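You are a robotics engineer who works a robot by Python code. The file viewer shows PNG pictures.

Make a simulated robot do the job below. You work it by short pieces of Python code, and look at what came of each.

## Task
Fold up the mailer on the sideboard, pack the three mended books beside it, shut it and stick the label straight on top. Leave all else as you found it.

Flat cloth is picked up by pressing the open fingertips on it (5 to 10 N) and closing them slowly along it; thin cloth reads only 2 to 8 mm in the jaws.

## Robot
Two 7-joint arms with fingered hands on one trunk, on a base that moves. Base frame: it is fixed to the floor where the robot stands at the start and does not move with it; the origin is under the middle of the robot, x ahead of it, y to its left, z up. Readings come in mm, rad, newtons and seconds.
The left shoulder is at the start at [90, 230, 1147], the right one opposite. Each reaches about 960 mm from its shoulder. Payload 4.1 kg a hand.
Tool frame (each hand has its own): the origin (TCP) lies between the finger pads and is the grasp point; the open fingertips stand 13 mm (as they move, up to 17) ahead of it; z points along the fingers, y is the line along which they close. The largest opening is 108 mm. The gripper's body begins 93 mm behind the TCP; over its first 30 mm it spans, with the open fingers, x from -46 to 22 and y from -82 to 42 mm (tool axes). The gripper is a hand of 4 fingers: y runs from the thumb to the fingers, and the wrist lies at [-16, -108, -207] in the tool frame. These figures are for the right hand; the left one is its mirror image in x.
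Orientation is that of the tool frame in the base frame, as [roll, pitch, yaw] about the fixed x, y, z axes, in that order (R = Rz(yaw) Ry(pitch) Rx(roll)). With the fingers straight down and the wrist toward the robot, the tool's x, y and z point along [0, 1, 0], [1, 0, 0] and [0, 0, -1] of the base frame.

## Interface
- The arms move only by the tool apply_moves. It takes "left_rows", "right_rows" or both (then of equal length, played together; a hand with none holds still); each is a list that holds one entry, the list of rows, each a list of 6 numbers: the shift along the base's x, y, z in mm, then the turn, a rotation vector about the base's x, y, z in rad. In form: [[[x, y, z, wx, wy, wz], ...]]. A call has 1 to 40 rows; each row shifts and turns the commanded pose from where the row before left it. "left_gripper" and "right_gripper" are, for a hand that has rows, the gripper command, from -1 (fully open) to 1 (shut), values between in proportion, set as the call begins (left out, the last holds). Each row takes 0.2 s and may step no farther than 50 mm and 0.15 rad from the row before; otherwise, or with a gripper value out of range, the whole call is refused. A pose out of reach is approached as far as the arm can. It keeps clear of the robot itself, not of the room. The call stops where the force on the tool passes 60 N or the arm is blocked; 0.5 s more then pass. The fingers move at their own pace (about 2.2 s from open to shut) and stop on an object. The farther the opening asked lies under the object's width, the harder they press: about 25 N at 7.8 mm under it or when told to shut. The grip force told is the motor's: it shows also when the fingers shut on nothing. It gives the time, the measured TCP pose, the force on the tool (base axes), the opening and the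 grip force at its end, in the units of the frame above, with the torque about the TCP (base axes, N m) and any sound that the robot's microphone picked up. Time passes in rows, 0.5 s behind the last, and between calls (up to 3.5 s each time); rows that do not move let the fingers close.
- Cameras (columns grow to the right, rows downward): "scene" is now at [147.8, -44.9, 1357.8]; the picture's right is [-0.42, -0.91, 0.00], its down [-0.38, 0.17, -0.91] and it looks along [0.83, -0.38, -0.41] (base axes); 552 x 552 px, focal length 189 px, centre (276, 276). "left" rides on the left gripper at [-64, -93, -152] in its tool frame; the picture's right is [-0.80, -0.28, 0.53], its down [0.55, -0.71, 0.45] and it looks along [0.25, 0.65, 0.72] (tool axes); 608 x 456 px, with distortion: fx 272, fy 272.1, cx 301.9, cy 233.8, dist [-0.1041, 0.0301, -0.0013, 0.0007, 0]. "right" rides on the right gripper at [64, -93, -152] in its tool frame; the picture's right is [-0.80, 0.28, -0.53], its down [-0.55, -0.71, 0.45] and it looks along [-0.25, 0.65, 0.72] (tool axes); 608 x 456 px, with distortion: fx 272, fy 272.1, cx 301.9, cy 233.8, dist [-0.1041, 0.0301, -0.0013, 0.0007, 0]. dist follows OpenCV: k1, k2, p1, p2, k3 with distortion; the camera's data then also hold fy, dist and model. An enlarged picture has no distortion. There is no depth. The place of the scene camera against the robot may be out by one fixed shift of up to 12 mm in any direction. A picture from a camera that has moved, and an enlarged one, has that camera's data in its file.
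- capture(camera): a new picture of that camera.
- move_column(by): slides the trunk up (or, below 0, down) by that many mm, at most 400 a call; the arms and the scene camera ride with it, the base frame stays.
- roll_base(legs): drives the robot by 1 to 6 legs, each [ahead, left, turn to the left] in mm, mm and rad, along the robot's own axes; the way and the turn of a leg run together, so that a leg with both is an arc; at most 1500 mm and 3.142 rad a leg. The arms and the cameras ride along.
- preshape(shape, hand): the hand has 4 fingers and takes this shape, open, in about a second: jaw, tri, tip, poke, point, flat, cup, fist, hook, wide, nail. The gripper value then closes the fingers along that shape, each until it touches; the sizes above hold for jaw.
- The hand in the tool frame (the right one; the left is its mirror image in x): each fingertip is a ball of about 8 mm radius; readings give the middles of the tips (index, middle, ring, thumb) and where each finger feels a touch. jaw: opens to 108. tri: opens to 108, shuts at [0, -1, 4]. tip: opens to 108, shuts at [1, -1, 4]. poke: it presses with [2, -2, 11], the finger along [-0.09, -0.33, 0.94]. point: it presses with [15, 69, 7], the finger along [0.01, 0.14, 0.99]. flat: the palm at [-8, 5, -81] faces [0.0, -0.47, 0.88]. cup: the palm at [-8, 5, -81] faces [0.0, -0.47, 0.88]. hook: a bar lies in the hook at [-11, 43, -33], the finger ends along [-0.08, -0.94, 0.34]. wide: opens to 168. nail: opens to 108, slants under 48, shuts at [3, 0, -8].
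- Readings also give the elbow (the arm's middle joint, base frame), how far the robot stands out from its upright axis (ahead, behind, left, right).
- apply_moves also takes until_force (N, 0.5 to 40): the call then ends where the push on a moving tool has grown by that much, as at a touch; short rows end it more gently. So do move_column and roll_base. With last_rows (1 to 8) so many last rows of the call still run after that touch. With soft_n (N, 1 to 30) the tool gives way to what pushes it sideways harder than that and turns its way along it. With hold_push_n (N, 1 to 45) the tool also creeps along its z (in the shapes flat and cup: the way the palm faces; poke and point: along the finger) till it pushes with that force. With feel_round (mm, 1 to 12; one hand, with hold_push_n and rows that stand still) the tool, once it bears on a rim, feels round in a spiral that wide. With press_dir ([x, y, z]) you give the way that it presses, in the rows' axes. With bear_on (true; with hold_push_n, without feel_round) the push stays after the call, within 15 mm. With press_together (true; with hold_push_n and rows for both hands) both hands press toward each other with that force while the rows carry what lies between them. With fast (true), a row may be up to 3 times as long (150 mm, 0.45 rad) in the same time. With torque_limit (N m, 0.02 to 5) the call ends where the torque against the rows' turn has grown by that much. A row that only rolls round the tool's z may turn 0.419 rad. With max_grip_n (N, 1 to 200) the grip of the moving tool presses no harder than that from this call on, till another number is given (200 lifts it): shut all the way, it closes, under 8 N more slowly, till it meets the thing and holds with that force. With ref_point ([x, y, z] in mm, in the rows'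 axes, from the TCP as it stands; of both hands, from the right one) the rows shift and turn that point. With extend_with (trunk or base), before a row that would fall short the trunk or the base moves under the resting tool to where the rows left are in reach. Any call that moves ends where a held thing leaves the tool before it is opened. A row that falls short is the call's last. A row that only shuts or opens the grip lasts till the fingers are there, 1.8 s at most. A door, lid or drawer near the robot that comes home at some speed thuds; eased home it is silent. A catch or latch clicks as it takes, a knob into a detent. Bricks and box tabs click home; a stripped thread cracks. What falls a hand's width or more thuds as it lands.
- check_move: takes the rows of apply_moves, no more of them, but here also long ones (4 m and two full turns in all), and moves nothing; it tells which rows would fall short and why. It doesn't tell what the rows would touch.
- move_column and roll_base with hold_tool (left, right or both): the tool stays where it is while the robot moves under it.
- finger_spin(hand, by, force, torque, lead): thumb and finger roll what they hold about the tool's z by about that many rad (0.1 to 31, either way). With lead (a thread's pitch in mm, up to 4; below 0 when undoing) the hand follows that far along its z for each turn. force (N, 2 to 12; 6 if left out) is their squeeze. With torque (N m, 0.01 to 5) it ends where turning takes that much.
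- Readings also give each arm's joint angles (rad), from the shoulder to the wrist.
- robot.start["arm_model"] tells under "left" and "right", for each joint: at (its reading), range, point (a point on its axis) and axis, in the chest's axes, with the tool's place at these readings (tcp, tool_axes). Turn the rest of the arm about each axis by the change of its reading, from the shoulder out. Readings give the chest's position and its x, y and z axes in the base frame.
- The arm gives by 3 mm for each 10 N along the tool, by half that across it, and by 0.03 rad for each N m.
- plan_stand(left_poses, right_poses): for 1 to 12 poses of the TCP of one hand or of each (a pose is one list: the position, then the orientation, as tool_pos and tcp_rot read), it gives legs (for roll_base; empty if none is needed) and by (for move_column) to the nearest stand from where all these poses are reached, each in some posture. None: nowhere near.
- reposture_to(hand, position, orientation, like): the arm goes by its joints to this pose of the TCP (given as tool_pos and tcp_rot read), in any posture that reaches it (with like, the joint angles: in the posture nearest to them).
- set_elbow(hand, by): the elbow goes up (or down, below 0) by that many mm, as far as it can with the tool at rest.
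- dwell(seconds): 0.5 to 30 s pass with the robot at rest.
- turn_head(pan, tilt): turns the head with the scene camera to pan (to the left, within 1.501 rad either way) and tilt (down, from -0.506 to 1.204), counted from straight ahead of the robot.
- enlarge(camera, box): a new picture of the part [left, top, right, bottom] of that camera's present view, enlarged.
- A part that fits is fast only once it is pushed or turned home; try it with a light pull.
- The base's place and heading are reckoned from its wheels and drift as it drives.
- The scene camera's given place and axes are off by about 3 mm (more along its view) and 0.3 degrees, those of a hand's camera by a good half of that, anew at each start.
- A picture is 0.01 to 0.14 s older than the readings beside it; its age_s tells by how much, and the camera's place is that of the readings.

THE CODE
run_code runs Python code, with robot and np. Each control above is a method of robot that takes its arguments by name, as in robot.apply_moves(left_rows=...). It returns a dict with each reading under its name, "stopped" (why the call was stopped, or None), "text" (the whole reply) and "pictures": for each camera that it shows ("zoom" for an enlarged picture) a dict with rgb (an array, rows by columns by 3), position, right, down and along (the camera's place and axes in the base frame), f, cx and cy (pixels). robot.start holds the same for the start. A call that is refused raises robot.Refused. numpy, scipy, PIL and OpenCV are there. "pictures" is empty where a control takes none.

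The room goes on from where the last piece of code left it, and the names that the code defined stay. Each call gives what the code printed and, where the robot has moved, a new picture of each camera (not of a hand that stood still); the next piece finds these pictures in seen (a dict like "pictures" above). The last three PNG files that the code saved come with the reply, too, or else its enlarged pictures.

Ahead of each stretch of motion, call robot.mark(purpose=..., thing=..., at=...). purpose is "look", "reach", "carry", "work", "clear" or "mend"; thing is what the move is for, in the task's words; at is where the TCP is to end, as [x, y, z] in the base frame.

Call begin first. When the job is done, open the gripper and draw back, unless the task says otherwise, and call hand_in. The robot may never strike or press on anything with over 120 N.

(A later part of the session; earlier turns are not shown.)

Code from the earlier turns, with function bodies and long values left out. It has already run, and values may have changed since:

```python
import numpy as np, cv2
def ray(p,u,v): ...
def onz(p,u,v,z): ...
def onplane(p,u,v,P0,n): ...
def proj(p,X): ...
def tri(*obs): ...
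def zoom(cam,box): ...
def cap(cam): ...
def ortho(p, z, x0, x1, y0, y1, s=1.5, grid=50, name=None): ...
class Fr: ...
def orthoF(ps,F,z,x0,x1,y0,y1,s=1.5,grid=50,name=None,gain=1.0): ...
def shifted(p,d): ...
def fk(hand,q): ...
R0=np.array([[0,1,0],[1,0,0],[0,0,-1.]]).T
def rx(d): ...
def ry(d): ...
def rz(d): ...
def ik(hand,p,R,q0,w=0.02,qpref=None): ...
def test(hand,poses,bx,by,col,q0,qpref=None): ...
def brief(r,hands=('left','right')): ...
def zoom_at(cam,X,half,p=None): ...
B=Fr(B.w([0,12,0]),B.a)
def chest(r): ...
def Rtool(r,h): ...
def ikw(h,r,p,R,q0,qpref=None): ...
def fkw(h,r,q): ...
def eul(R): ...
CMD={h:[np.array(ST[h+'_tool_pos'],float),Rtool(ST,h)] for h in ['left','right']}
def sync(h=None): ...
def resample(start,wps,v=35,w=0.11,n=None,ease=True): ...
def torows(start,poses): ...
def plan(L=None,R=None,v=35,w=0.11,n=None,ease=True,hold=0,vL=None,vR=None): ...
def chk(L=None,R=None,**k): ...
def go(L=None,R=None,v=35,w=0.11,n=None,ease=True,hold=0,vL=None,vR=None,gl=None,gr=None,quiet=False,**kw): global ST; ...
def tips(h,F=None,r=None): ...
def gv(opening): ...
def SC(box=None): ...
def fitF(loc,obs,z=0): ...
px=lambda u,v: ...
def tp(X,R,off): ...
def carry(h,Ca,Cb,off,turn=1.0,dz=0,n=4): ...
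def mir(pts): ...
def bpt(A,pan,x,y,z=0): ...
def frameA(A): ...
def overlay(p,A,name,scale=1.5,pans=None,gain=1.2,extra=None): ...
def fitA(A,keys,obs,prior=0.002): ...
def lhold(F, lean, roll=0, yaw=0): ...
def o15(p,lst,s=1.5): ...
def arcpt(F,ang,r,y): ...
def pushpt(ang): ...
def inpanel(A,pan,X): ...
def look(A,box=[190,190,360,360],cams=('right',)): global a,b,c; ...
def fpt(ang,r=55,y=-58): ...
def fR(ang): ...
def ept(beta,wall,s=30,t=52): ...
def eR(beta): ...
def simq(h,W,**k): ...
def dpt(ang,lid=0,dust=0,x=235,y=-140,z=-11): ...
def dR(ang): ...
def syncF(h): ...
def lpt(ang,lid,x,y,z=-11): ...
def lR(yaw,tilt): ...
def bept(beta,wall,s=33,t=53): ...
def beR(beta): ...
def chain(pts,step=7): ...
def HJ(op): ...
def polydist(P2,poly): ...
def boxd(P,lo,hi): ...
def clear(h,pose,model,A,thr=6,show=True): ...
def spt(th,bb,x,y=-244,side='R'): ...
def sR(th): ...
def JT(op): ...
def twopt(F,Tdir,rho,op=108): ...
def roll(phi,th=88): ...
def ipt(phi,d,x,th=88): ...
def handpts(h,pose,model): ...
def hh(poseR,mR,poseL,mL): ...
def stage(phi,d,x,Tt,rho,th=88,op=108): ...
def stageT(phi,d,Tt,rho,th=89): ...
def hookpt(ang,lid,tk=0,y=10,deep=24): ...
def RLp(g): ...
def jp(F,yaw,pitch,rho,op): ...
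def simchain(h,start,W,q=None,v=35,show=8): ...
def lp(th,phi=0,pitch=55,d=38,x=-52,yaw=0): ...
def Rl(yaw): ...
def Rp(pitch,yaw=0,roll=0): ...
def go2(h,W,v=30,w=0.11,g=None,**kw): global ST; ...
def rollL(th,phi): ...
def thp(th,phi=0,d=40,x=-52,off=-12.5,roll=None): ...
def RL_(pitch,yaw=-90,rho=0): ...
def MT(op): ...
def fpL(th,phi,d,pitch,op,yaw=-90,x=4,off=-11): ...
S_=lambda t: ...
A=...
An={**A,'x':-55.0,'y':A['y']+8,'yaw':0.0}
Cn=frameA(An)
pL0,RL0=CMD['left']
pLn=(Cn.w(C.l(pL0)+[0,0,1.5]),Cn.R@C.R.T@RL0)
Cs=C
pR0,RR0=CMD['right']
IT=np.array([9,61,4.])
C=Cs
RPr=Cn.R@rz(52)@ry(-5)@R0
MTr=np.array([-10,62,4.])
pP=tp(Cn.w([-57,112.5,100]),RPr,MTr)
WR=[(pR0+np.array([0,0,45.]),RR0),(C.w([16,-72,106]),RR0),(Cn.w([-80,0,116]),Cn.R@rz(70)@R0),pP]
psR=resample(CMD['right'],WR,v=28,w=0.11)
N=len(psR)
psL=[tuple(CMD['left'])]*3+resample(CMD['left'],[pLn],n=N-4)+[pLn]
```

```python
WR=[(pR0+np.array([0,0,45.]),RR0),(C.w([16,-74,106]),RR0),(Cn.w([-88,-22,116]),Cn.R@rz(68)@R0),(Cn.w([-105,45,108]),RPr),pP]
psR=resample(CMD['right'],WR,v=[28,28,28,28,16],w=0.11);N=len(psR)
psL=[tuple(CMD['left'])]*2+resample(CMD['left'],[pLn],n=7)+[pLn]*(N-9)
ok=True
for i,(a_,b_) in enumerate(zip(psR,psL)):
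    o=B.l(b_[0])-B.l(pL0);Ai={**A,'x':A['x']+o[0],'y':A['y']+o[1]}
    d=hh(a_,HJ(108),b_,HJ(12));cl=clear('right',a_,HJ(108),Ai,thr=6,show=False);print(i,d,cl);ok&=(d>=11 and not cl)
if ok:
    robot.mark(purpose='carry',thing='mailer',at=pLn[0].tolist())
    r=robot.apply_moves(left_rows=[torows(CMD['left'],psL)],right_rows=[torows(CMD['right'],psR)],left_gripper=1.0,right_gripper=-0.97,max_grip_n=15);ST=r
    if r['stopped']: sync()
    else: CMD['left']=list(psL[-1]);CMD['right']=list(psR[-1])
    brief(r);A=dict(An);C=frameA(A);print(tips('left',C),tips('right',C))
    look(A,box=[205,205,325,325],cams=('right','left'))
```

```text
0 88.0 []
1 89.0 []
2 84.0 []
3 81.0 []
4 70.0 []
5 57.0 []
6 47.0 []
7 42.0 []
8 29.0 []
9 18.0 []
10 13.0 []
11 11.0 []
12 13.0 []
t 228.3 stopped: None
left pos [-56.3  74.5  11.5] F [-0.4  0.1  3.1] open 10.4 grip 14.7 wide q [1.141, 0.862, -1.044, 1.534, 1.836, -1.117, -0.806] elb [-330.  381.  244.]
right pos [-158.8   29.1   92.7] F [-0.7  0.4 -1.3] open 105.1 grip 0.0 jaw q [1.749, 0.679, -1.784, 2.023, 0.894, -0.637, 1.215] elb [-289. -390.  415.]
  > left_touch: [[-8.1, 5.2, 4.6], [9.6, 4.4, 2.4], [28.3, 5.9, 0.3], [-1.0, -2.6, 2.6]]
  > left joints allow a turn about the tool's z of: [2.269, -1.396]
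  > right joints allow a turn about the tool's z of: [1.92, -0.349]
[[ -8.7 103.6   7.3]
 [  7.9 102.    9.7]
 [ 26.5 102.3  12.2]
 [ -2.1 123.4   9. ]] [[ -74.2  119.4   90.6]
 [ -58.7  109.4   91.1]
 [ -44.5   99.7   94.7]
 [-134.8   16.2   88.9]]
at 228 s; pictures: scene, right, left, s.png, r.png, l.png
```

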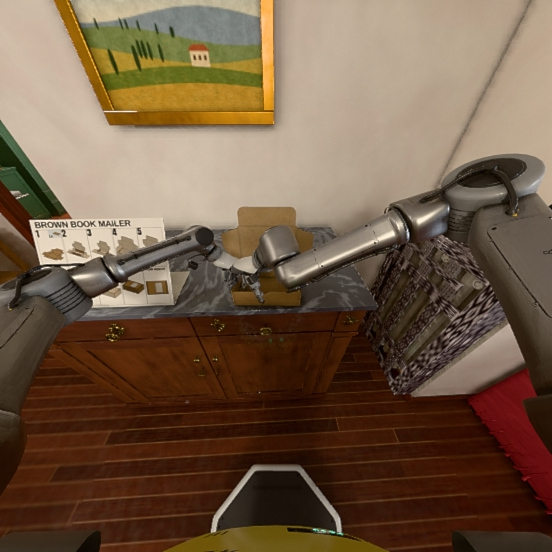

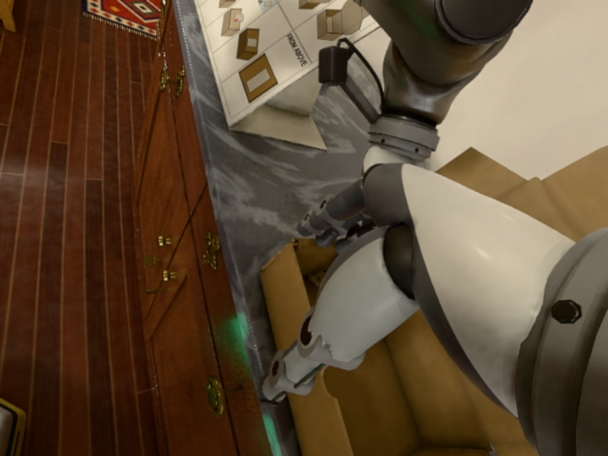

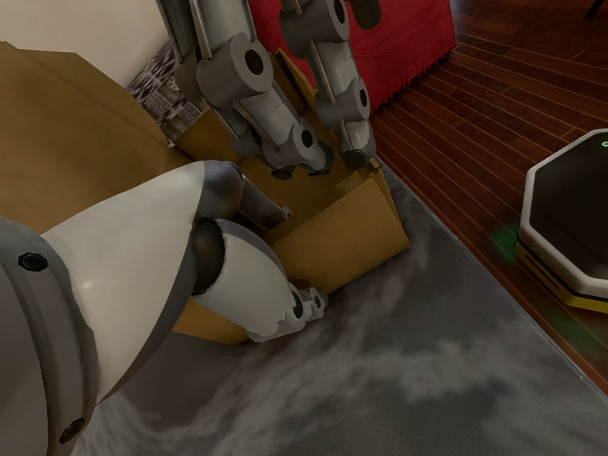

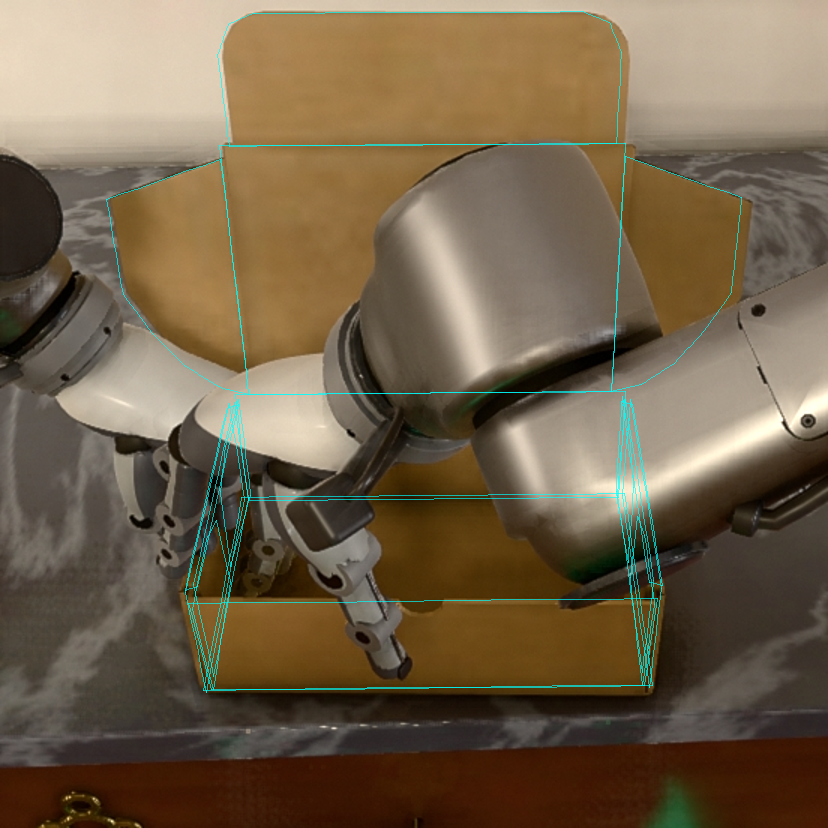

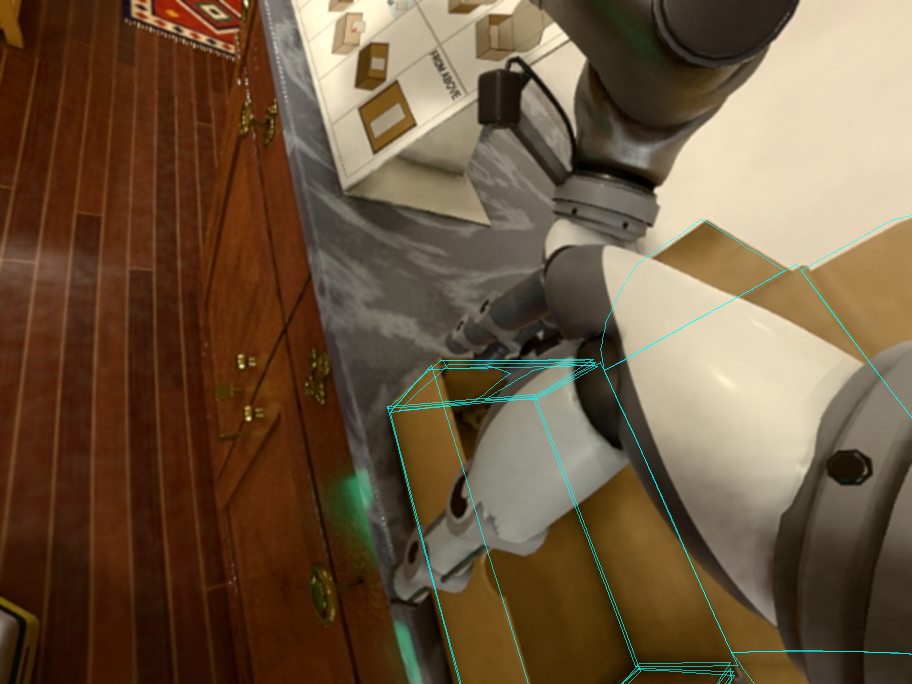

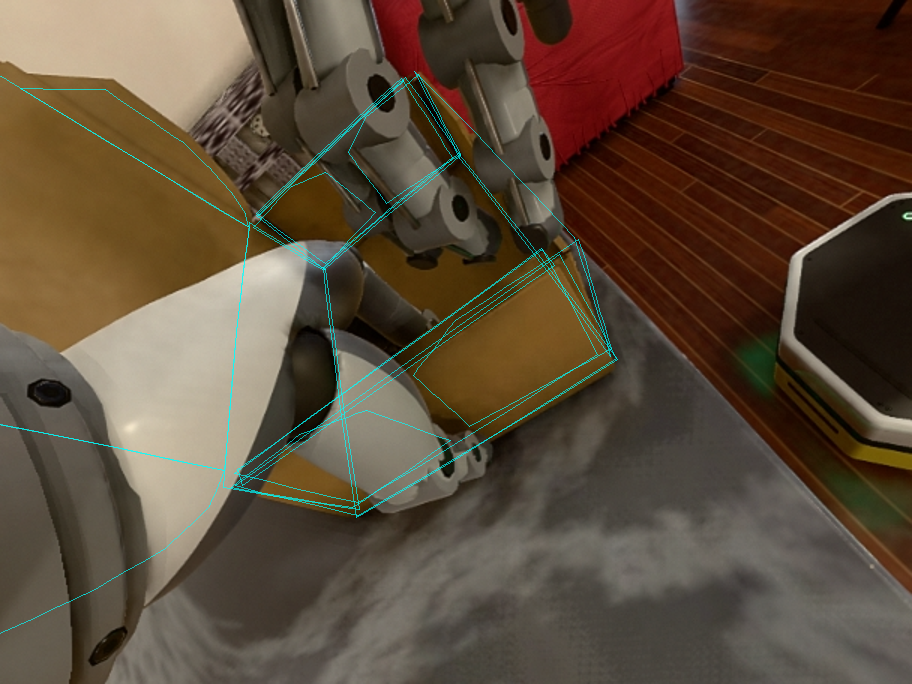

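```python
pR1=CMD['right'][0]
W=[(pR1+C.R@[1,4.5,-9],RPr),(pR1+C.R@[1,4.5,-26],RPr)]
robot.mark(purpose='work',thing='mailer: left inner wall tabs',at=(pR1+C.R@[1,4.5,-16]).tolist())
r=go(R=W,L=[tuple(CMD['left'])],v=[5,3],ease=False,gl=1.0,max_grip_n=5,until_force=16)
print(tips('right',C),r.get('right_touch'))
b=cap('left');overlay(b,A,'l.png',pans=[],gain=1.8)
c=SC([215,255,315,325]); overlay(c,A,'s.png',pans=[],gain=1.8)
```

```text
t 230.4 stopped: stopped in row 8 (right hand): the force on the tool changed by as much as was asked; the commanded pose now lies on the row's line, as far along as the tool got
left pos [-55.9  75.5  13.2] F [ 0.4 -1.   2. ] open 8.9 grip 4.7 wide q [1.141, 0.862, -1.042, 1.531, 1.838, -1.119, -0.808] elb [-329.  374.  245.]
right pos [-157.3   34.3   79.9] F [ 0.9 -1.   2.8] open 105.4 grip 0.1 jaw q [1.693, 0.663, -1.763, 2.007, 0.813, -0.653, 1.237] elb [-286. -393.  393.]
  > left_touch: [[-8.9, 5.0, 5.6], [9.8, 5.8, 2.9], [27.7, 5.2, 0.7], [-2.1, -4.4, 1.9]]
  > right_touch: [-, [-14.6, 64.6, 12.0], -, -]
  > left joints allow a turn about the tool's z of: [2.269, -1.396]
  > right joints allow a turn about the tool's z of: [1.745, -0.349]
  > heard: click, click
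  > stopped in row 8 (right hand): the force on the tool changed by as much as was asked; the commanded pose now lies on the row's line, as far along as the tool got
   err left [ 3.  -1.3 -1.2] 0.2
   err right [-0.2 -1.1  7.3] 1.0
[[ -72.8  124.7   79.4]
 [ -56.5  116.1   78.9]
 [ -43.1  105.1   83.8]
 [-133.    21.5   74.4]] [None, [-14.6, 64.6, 12.0], None, None]
at 230 s; pictures: scene, right, l.png, s.png
```

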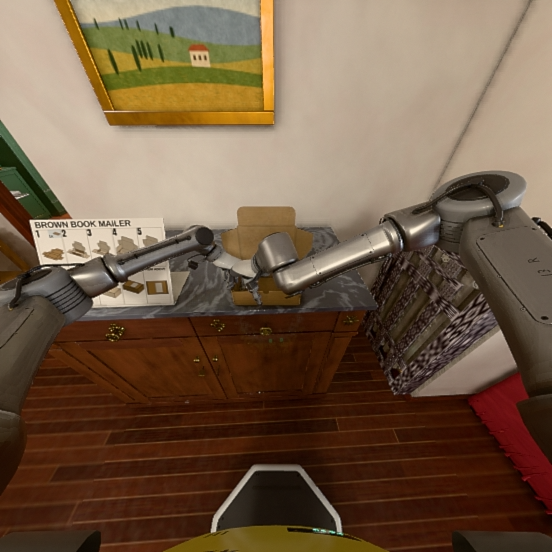

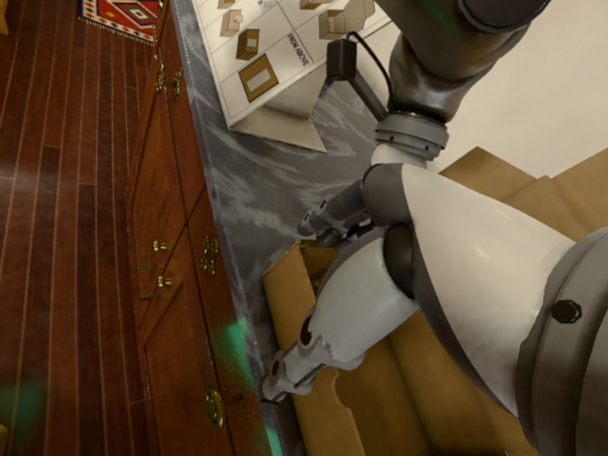

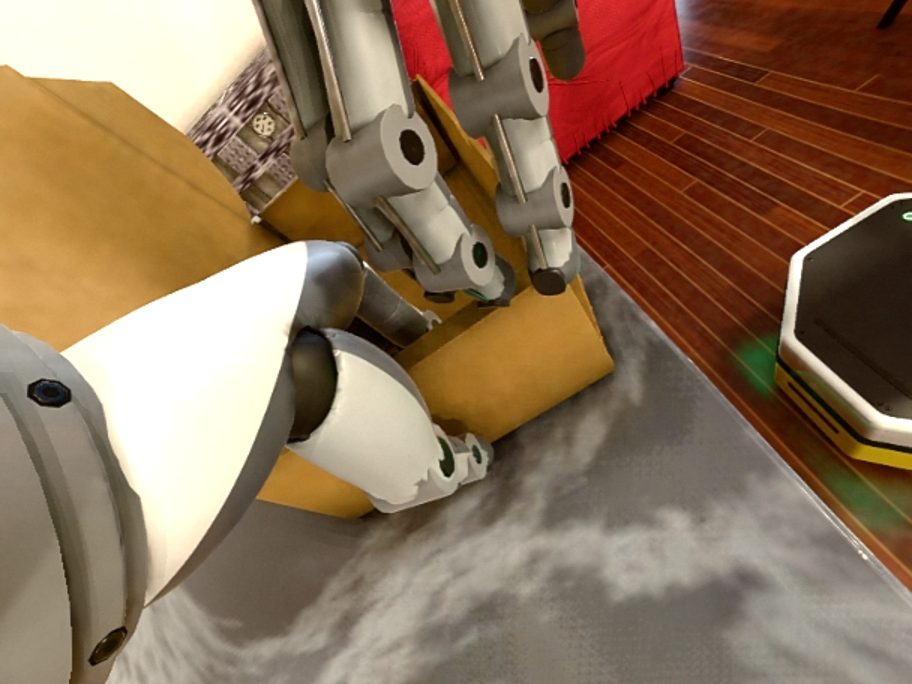

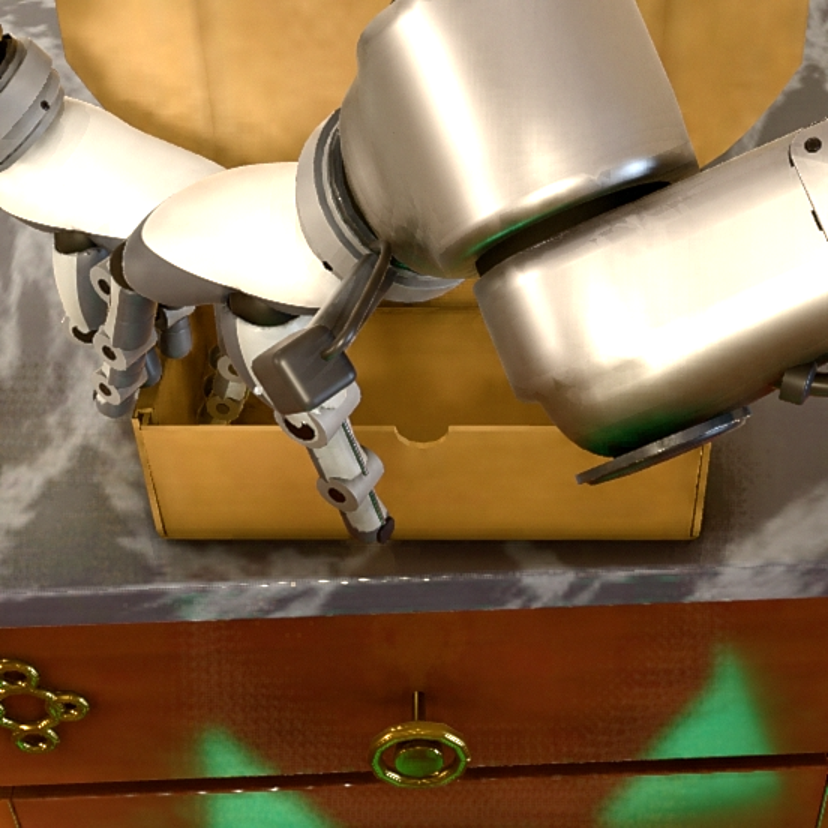

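```python
robot.mark(purpose='look',thing='three mended books and label',at=list(ST['left_tool_pos']))
r=robot.turn_head(pan=0.75,tilt=0.55);ST=r;brief(r)
s=cap('scene');z=zoom('scene',[130,180,370,420]);overlay(z,A,'s.png',pans=[],gain=1.2)
print(B.l(s['position']))
```

```text
t 231.9 stopped: None
left pos [-55.9  75.6  13.4] F [-0.1 -1.6  3.1] open 7.2 grip 5.2 wide q [1.141, 0.862, -1.042, 1.532, 1.836, -1.119, -0.806] elb [-328.  378.  244.]
right pos [-157.6   34.8   79.9] F [0.9 1.  3.8] open 105.4 grip 0.0 jaw q [1.698, 0.661, -1.766, 2.005, 0.822, -0.651, 1.234] elb [-282. -390.  397.]
  > left_touch: [[-9.2, 5.2, 4.0], [10.2, 4.9, 3.0], [28.0, 6.0, 0.2], [-0.1, -5.4, 2.0]]
  > right_touch: [-, [-14.5, 64.1, 12.4], -, -]
[-608.1    4.8  527.4]
at 232 s; pictures: scene, s.png
```

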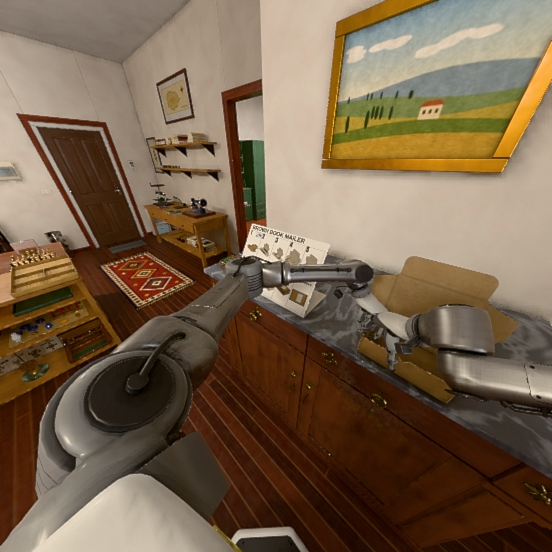

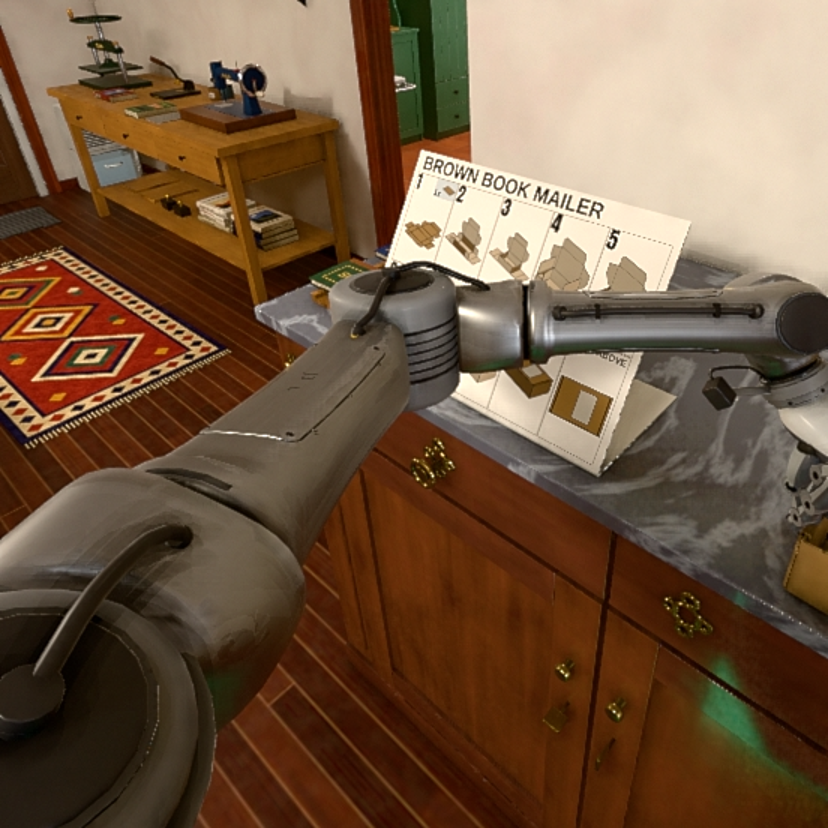

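```python
z2=zoom('scene',[0,220,200,420]);overlay(z2,A,'s.png',pans=[],gain=1.4)
for u,v in [(108,362),(122,345),(0,412),(142,308),(195,280),(100,266)]:
    print((u,v),B.l(onz(s,u,v,0)).round())
for u,v in [(255/1.5,308/1.5),(262/1.5,322/1.5)]: print(B.l(onz(z,u,v,1011)).round())
for u,v in [(308,277),(350,262),(368,270),(330,289)]: print(B.l(onz(z,u/1.5,v/1.5,1011+60)).round())
z3=zoom('scene',[205,235,265,295]);overlay(z3,A,'l.png',pans=[],gain=1.4)
```

```text
(108, 362) [ -858.  1814. -1014.]
(122, 345) [ -723.  1936. -1014.]
(0, 412) [-1471.  1905. -1014.]
(142, 308) [ -412.  2394. -1014.]
(195, 280) [  332.  2504. -1014.]
(100, 266) [ -535.  4116. -1014.]
[-196.  932.   -3.]
[-212.  883.   -3.]
[-134.  855.   57.]
[-57. 850.  57.]
[-55. 804.  57.]
[-135.  795.   57.]
at 232 s; pictures: s.png, l.png
```

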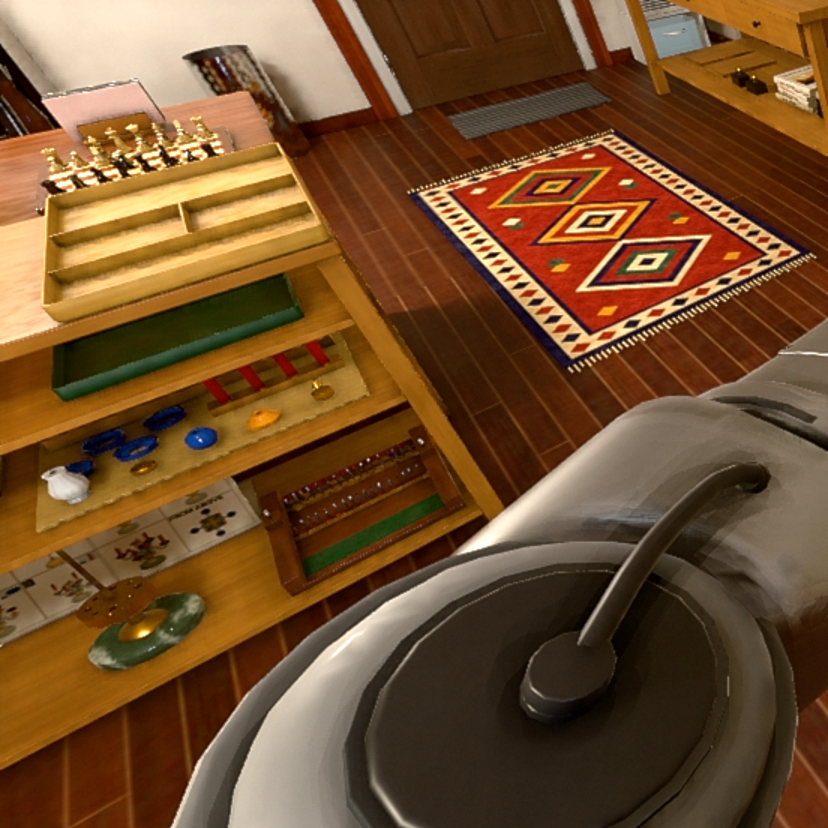

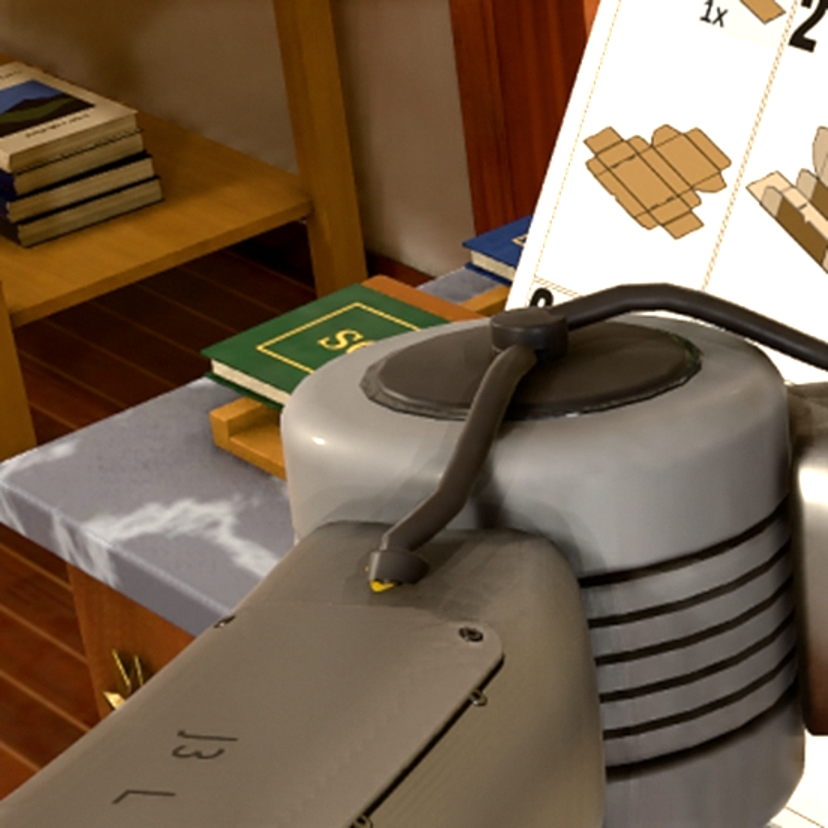

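```python
syncF('left');syncF('right')
pR1,RR1=CMD['right'];pL1,RL1=CMD['left']
RPr2=C.R@rz(35)@ry(-5)@R0
pP2=tp(C.w([-30,-112.5,97]),RPr2,MTr)
WR=[(pR1+np.array([0,0,22.]),RR1),(C.w([-100,-40,118]),C.R@rz(44)@ry(-5)@R0),(pP2[0]+np.array([0,0,8.]),RPr2),pP2]
RLt=B.R@rz(-15)@ry(-30)@R0
WL=[(pL1+np.array([0,0,3.]),RL1),(pL1+np.array([0,0,50.]),RL1),(pL1+C.R@[-2,2,100],RL1),(B.w([-120,170,150]),B.R@rz(-62)@ry(-8)@R0),(B.w([-205,370,130]),RLt)]
psR=resample(CMD['right'],WR,v=[15,34,34,10]);N=len(psR)
psL=[WL[0]]*2+resample(WL[0],WL[1:],v=[25,30,36,40],w=0.125)
print(N,len(psL))
psRR=psR+[psR[-1]]*(len(psL)-N)
for i,(a_,b_) in enumerate(zip(psRR,psL)):
    print(i,hh(a_,HJ(108),b_,HJ(30)),clear('right',a_,HJ(108),A,thr=6,show=False),clear('left',b_,HJ(30),A,thr=6,show=False))
q=simchain('left',CMD['left'],WL,show=6);q=simchain('right',CMD['right'],WR,show=4)
```

```text
10 18
0 18.0 [('middle', 'stripL', 4), ('middle', 'inL', 5)] [('index', 'base', 4), ('middle', 'base', 4), ('thumb', 'table', 5)]
1 19.0 [] [('index', 'base', 4), ('middle', 'base', 4), ('thumb', 'table', 5)]
2 11.0 [] []
3 32.0 [] []
4 54.0 [] []
5 83.0 [] []
6 129.0 [] []
7 184.0 [] []
8 230.0 [] []
9 255.0 [] []
10 283.0 [] []
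11 313.0 [] []
12 343.0 [] []
13 373.0 [] []
14 404.0 [] []
15 435.0 [] []
16 467.0 [] []
17 483.0 [] []
[1.16, 0.87, -1.03, 1.53, 1.85, -1.14, -0.79] 0.0 elb [-268.  419.  252.] wr [ 15. 224. 236.]
[1.25, 0.91, -1.0, 1.56, 1.91, -1.21, -0.73] 0.0 elb [-266.  424.  287.] wr [ 13. 225. 305.]
[1.2, 1.07, -0.96, 1.74, 1.89, -1.1, -0.55] 0.0 elb [-303.  472.  301.] wr [-29. 267. 327.]
[1.13, 1.26, -0.94, 1.94, 1.83, -0.95, -0.33] 0.0 elb [-357.  521.  316.] wr [-83. 313. 335.]
[1.03, 1.45, -0.92, 2.1, 1.73, -0.75, -0.13] 0.0 elb [-419.  558.  335.] wr [-140.  357.  333.]
[0.87, 1.64, -0.92, 2.24, 1.5, -0.5, 0.11] 0.0 elb [-486.  581.  358.] wr [-198.  399.  314.]
[0.49, 1.78, -0.77, 2.29, 0.93, -0.25, 0.65] 0.0 elb [-546.  590.  377.] wr [-253.  433.  294.]
[-0.34, 1.62, 0.04, 2.29, 0.62, -0.33, 0.87] 0.0 elb [-611.  601.  313.] wr [-303.  460.  272.]
[-0.47, 1.43, 0.19, 2.31, 0.52, -0.42, 0.89] 0.0 elb [-655.  597.  256.] wr [-336.  475.  255.]
[-0.47, 1.43, 0.19, 2.31, 0.52, -0.42, 0.89] 0.0 elb [-655.  597.  256.] wr [-336.  475.  255.]
[1.73, 0.68, -1.76, 2.02, 0.86, -0.64, 1.22] 0.0 elb [-229. -351.  406.] wr [-163.  -34.  293.]
[1.72, 0.82, -1.77, 2.12, 0.83, -0.67, 1.25] 0.0 elb [-249. -400.  416.] wr [-171.  -85.  307.]
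[1.7, 0.97, -1.78, 2.2, 0.8, -0.69, 1.27] 0.0 elb [-277. -451.  420.] wr [-179. -141.  314.]
[1.66, 1.09, -1.8, 2.24, 0.75, -0.69, 1.28] 0.0 elb [-305. -493.  414.] wr [-180. -193.  306.]
[1.61, 1.16, -1.81, 2.24, 0.71, -0.68, 1.29] 0.0 elb [-322. -516.  404.] wr [-180. -225.  292.]
[1.61, 1.16, -1.81, 2.24, 0.71, -0.68, 1.29] 0.0 elb [-322. -516.  404.] wr [-180. -225.  292.]
at 232 s; pictures: none, as the robot has not moved
```

```python
RLt=B.R@rz(-55)@ry(-10)@R0
WL=[(pL1+np.array([0,0,3.]),RL1),(pL1+np.array([0,0,50.]),RL1),(pL1+C.R@[-2,2,100],RL1),(B.w([-130,170,145]),B.R@rz(-72)@ry(-5)@R0),(B.w([-205,290,140]),RLt)]
psL=[WL[0]]*2+resample(WL[0],WL[1:],v=[25,30,38,40],w=0.125)
psR=resample(CMD['right'],WR,v=[15,34,34,10],n=len(psL)-2);psR+= [psR[-1]]*2
print([hh(a_,HJ(108),b_,HJ(30)) for a_,b_ in zip(psR,psL)])
robot.mark(purpose='clear',thing='mailer',at=WL[-1][0].tolist())
r=robot.apply_moves(left_rows=[torows(CMD['left'],psL)],right_rows=[torows(CMD['right'],psR)],left_gripper=1-2*32/168,right_gripper=-1.0,max_grip_n=200);ST=r
if r['stopped']: sync()
else: CMD['left']=list(psL[-1]);CMD['right']=list(psR[-1])
brief(r);print(tips('right',C))
a=cap('right');overlay(a,A,'r.png',gain=1.5)
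c=zoom('scene',[350,250,540,440]);overlay(c,A,'s.png',gain=1.3)
```

```text
[np.float64(18.0), np.float64(18.0), np.float64(10.0), np.float64(17.0), np.float64(36.0), np.float64(58.0), np.float64(91.0), np.float64(140.0), np.float64(195.0), np.float64(254.0), np.float64(303.0), np.float64(338.0), np.float64(373.0), np.float64(391.0)]
t 236.1 stopped: None
left pos [-207.3  287.4  140.8] F [ 0.2 -0.6 -0.7] open 28.7 grip 0.2 wide q [0.796, 1.784, -0.813, 2.187, 2.101, -0.635, -0.49] elb [-590.  541.  399.]
right pos [-142.3 -179.8   96.8] F [-0.2 -0.3  0.3] open 105.5 grip 0.1 jaw q [1.632, 1.15, -1.822, 2.241, 0.742, -0.689, 1.283] elb [-379. -555.  410.]
  > left joints allow a turn about the tool's z of: [3.142, -0.175]
  > right joints allow a turn about the tool's z of: [1.92, -0.524]
[[ -41.7  -99.3   96.5]
 [ -31.1 -113.1   96.8]
 [ -21.1 -127.8   99.8]
 [-133.2 -181.1   90.5]]
at 236 s; pictures: scene, right, left, r.png, s.png
```

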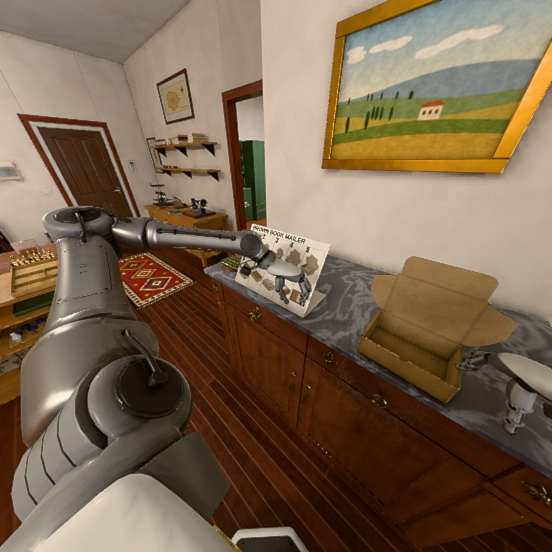

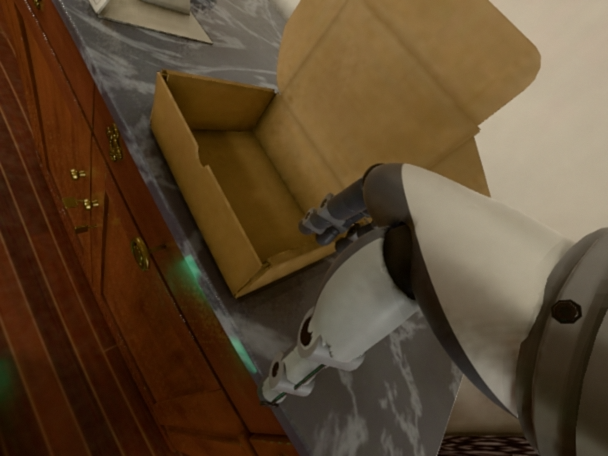

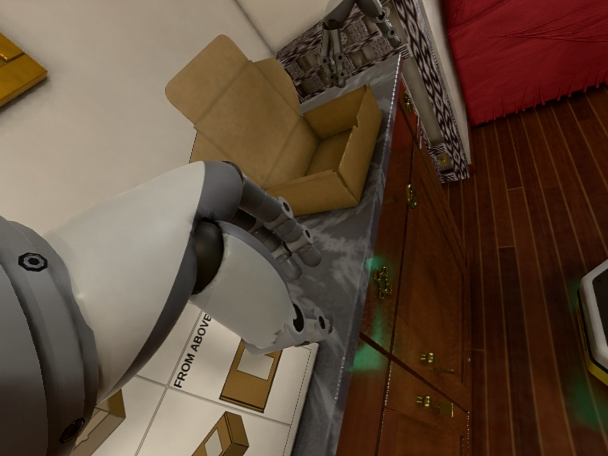

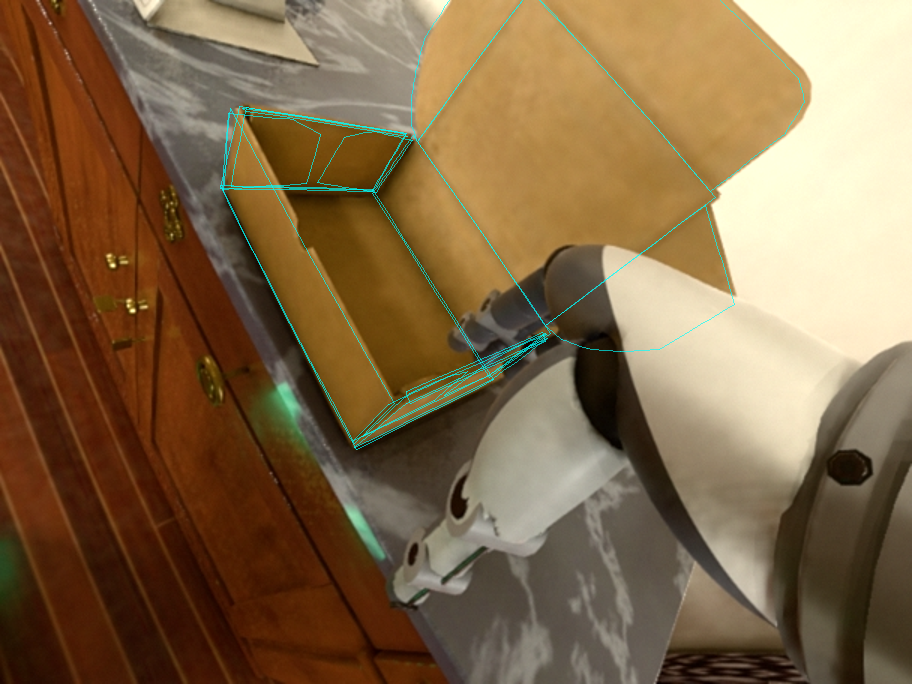

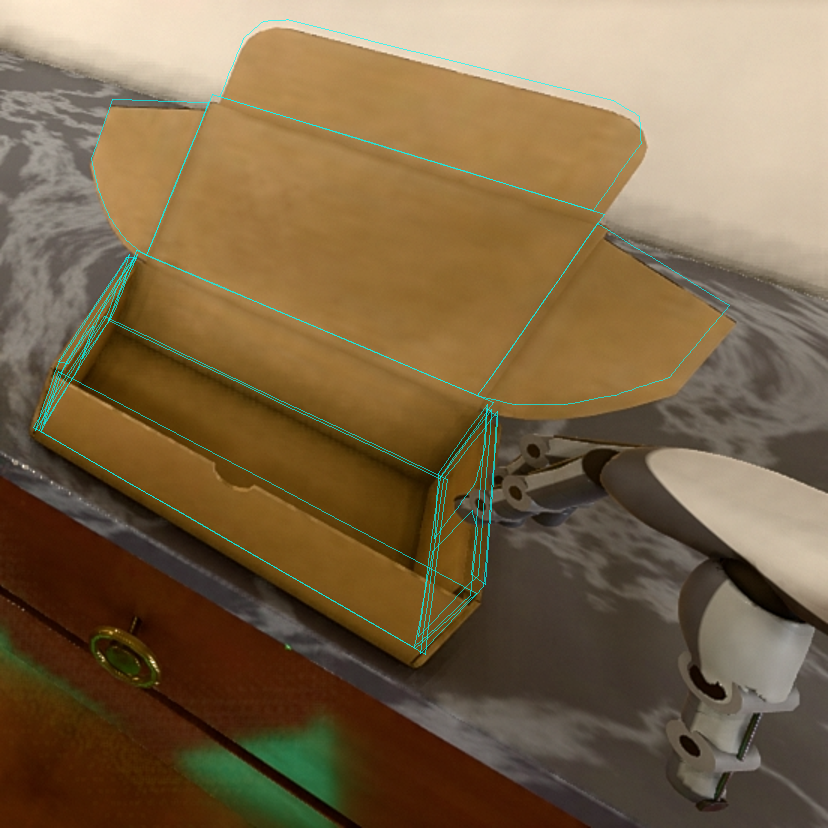

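```python
p0=CMD['right'][0]
robot.mark(purpose='work',thing='mailer: right inner wall tabs',at=(p0-[0,0,17]).tolist())
rows=[[0,0,-5,0,0,0]]*2+[[0,0,-4,0,0,0]]*5+[[0,0,10,0,0,0],[0,0,18,0,0,0]]
r=robot.apply_moves(right_rows=[rows],until_force=14,last_rows=2);ST=r;sync('right');brief(r,('right',));print(tips('right',C))
RRt=B.R@rz(45)@ry(-10)@R0
W=[(B.w([-235,-290,135]),RRt)]
simchain('right',CMD['right'],W,show=3)
robot.mark(purpose='clear',thing='mailer',at=W[-1][0].tolist())
r=go(R=W,v=35)
a=cap('right');overlay(a,A,'r.png',gain=1.5)
```

```text
t 239.6 stopped: None
right pos [-142.8 -179.7   95.2] F [-0.5 -0.9 -0.1] open 105.5 grip 0.0 jaw q [1.614, 1.152, -1.806, 2.241, 0.742, -0.696, 1.271] elb [-378. -553.  409.]
  > right joints allow a turn about the tool's z of: [1.92, -0.524]
  > a touch in row 8; it went on from row 9
[[ -42.3  -99.2   95. ]
 [ -31.6 -112.9   95.4]
 [ -21.6 -127.6   98.4]
 [-133.6 -181.1   88.9]]
[1.61, 1.2, -1.81, 2.27, 0.73, -0.67, 1.24] 0.0 elb [-335. -525.  408.] wr [-188. -237.  297.]
[1.6, 1.39, -1.84, 2.38, 0.71, -0.56, 1.13] 0.0 elb [-395. -569.  418.] wr [-225. -294.  307.]
[1.64, 1.59, -1.92, 2.47, 0.79, -0.42, 0.92] 0.0 elb [-465. -600.  430.] wr [-260. -349.  317.]
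[1.67, 1.64, -1.94, 2.49, 0.84, -0.39, 0.84] 0.0 elb [-483. -605.  433.] wr [-269. -363.  320.]
t 241.2 stopped: None
right pos [-234.2 -289.3  135.6] F [ 0.2 -0.6 -0.3] open 105.5 grip 0.2 jaw q [1.676, 1.635, -1.944, 2.496, 0.834, -0.401, 0.857] elb [-538. -647.  431.]
  > right joints allow a turn about the tool's z of: [0.175, 0.0]
   err right [0.8 0.7 0.6] 0.3
at 241 s; pictures: scene, right, r.png
```

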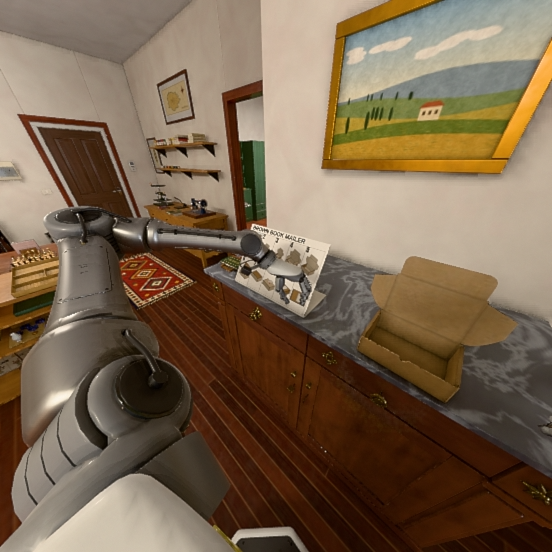

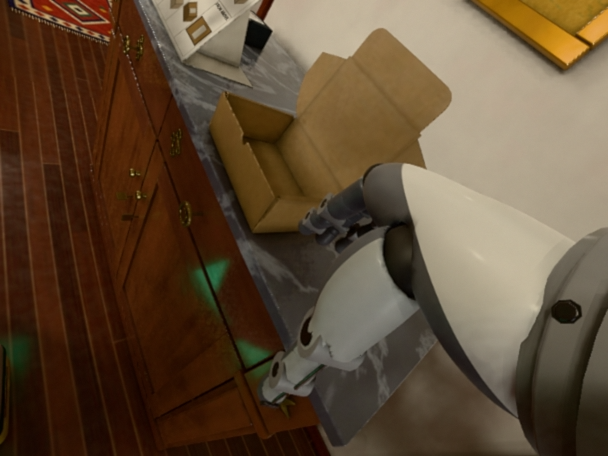

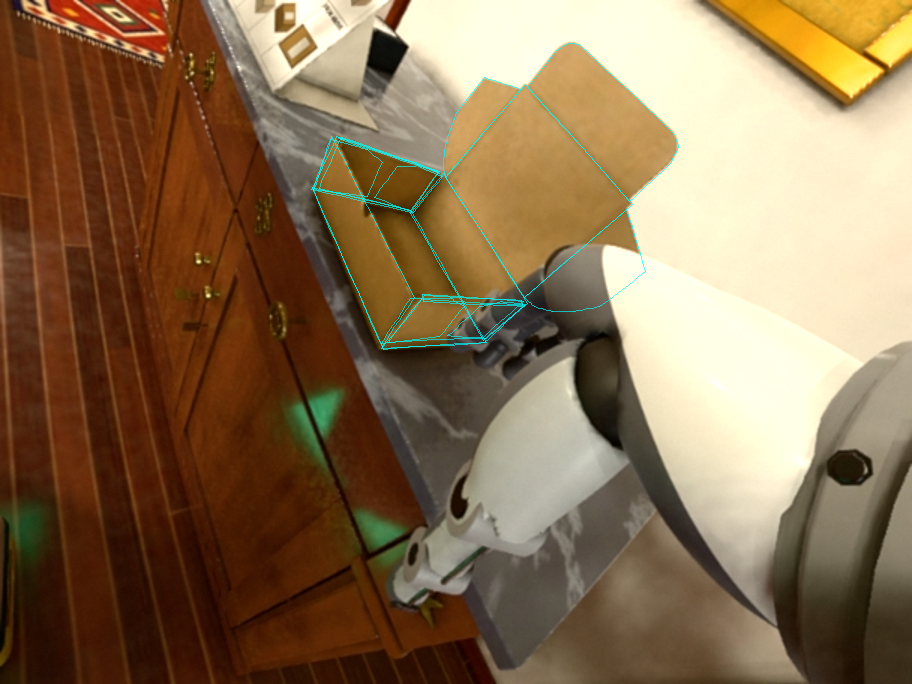

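```python
def base(r=None):
    r=r or ST;x,y,h=r['robot x, y, heading'];return B.l([x,y,1014])[:2].round(1),round(np.degrees(h-B.a),2)
print(base())
robot.mark(purpose='reach',thing='three mended books',at=(np.array(ST['left_tool_pos'])+B.R@[0,700,0]).tolist())
r=robot.roll_base(legs=[[-15,700,0]]);ST=r;brief(r);print(base())
r=robot.turn_head(pan=0.1,tilt=0.65);ST=r;sync()
s=cap('scene');z=zoom('scene',[170,180,350,360]);overlay(z,A,'s.png',pans=[],gain=1.2)
```

```text
(array([-740.3,  -63.1]), np.float64(-1.0))
t 245.2 stopped: None
left pos [-221.   968.5  140.1] F [-0.2  0.3  0.4] open 28.7 grip 0.1 wide q [0.796, 1.782, -0.812, 2.185, 2.101, -0.637, -0.49] elb [-607. 1222.  396.]
right pos [-241.3  393.1  134.1] F [-0.2  0.9 -0.7] open 105.5 grip 0.0 jaw q [1.681, 1.635, -1.946, 2.496, 0.843, -0.405, 0.852] elb [-544.   34.  436.]
(array([-747.4,  615.5]), np.float64(-0.6))
at 247 s; pictures: scene, right, left, s.png
```

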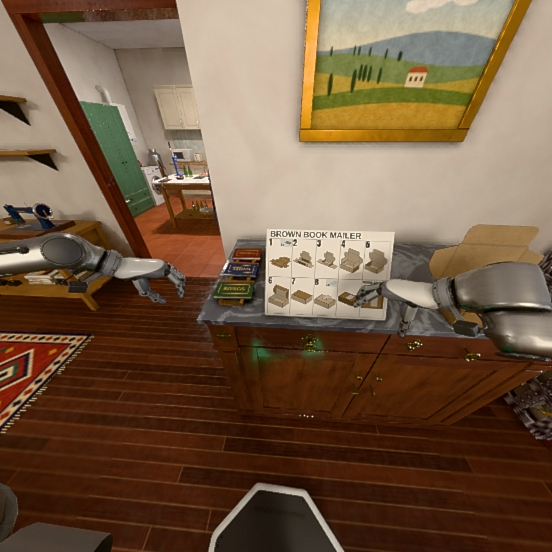

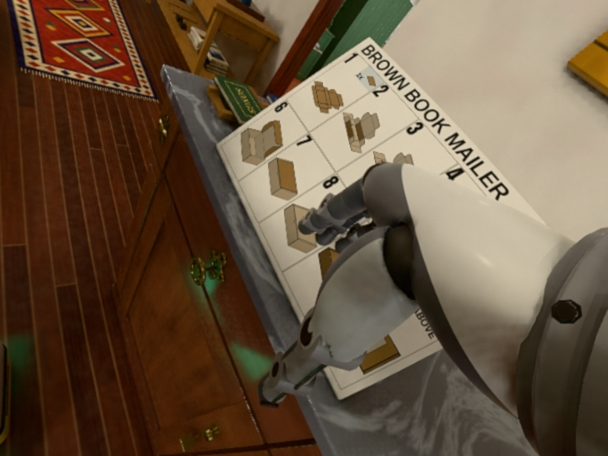

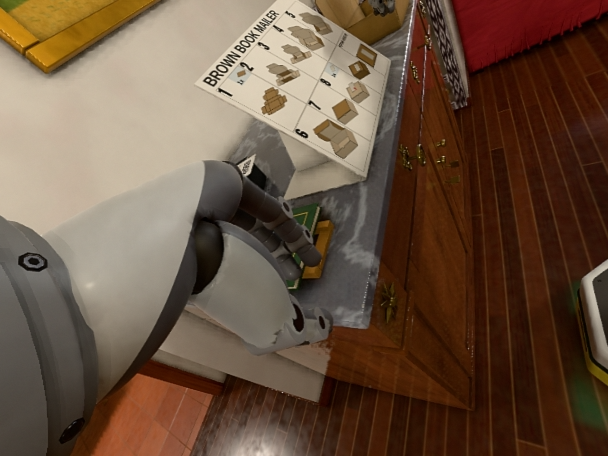

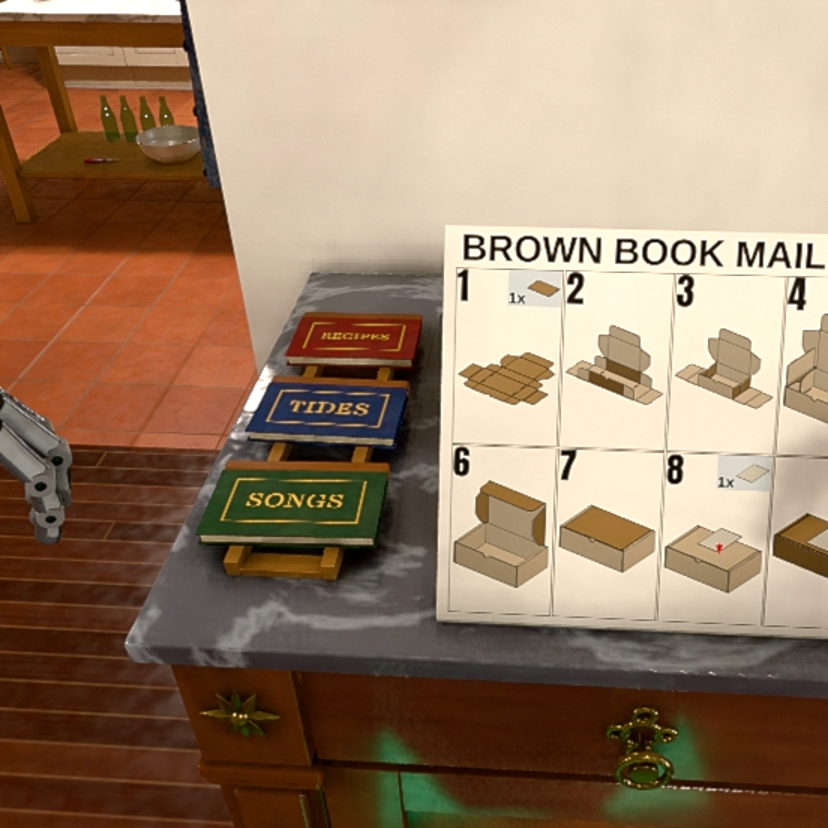

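```python
zs=SC([205,240,275,310]);overlay(zs,A,'s.png',pans=[],gain=1.3)
zl=zoom('left',[210,130,390,310]);overlay(zl,A,'l.png',pans=[],gain=1.7)
zr=zoom('right',[150,40,300,160]);overlay(zr,A,'r.png',pans=[],gain=1.7)
```

```text
at 247 s; pictures: s.png, l.png, r.png
```

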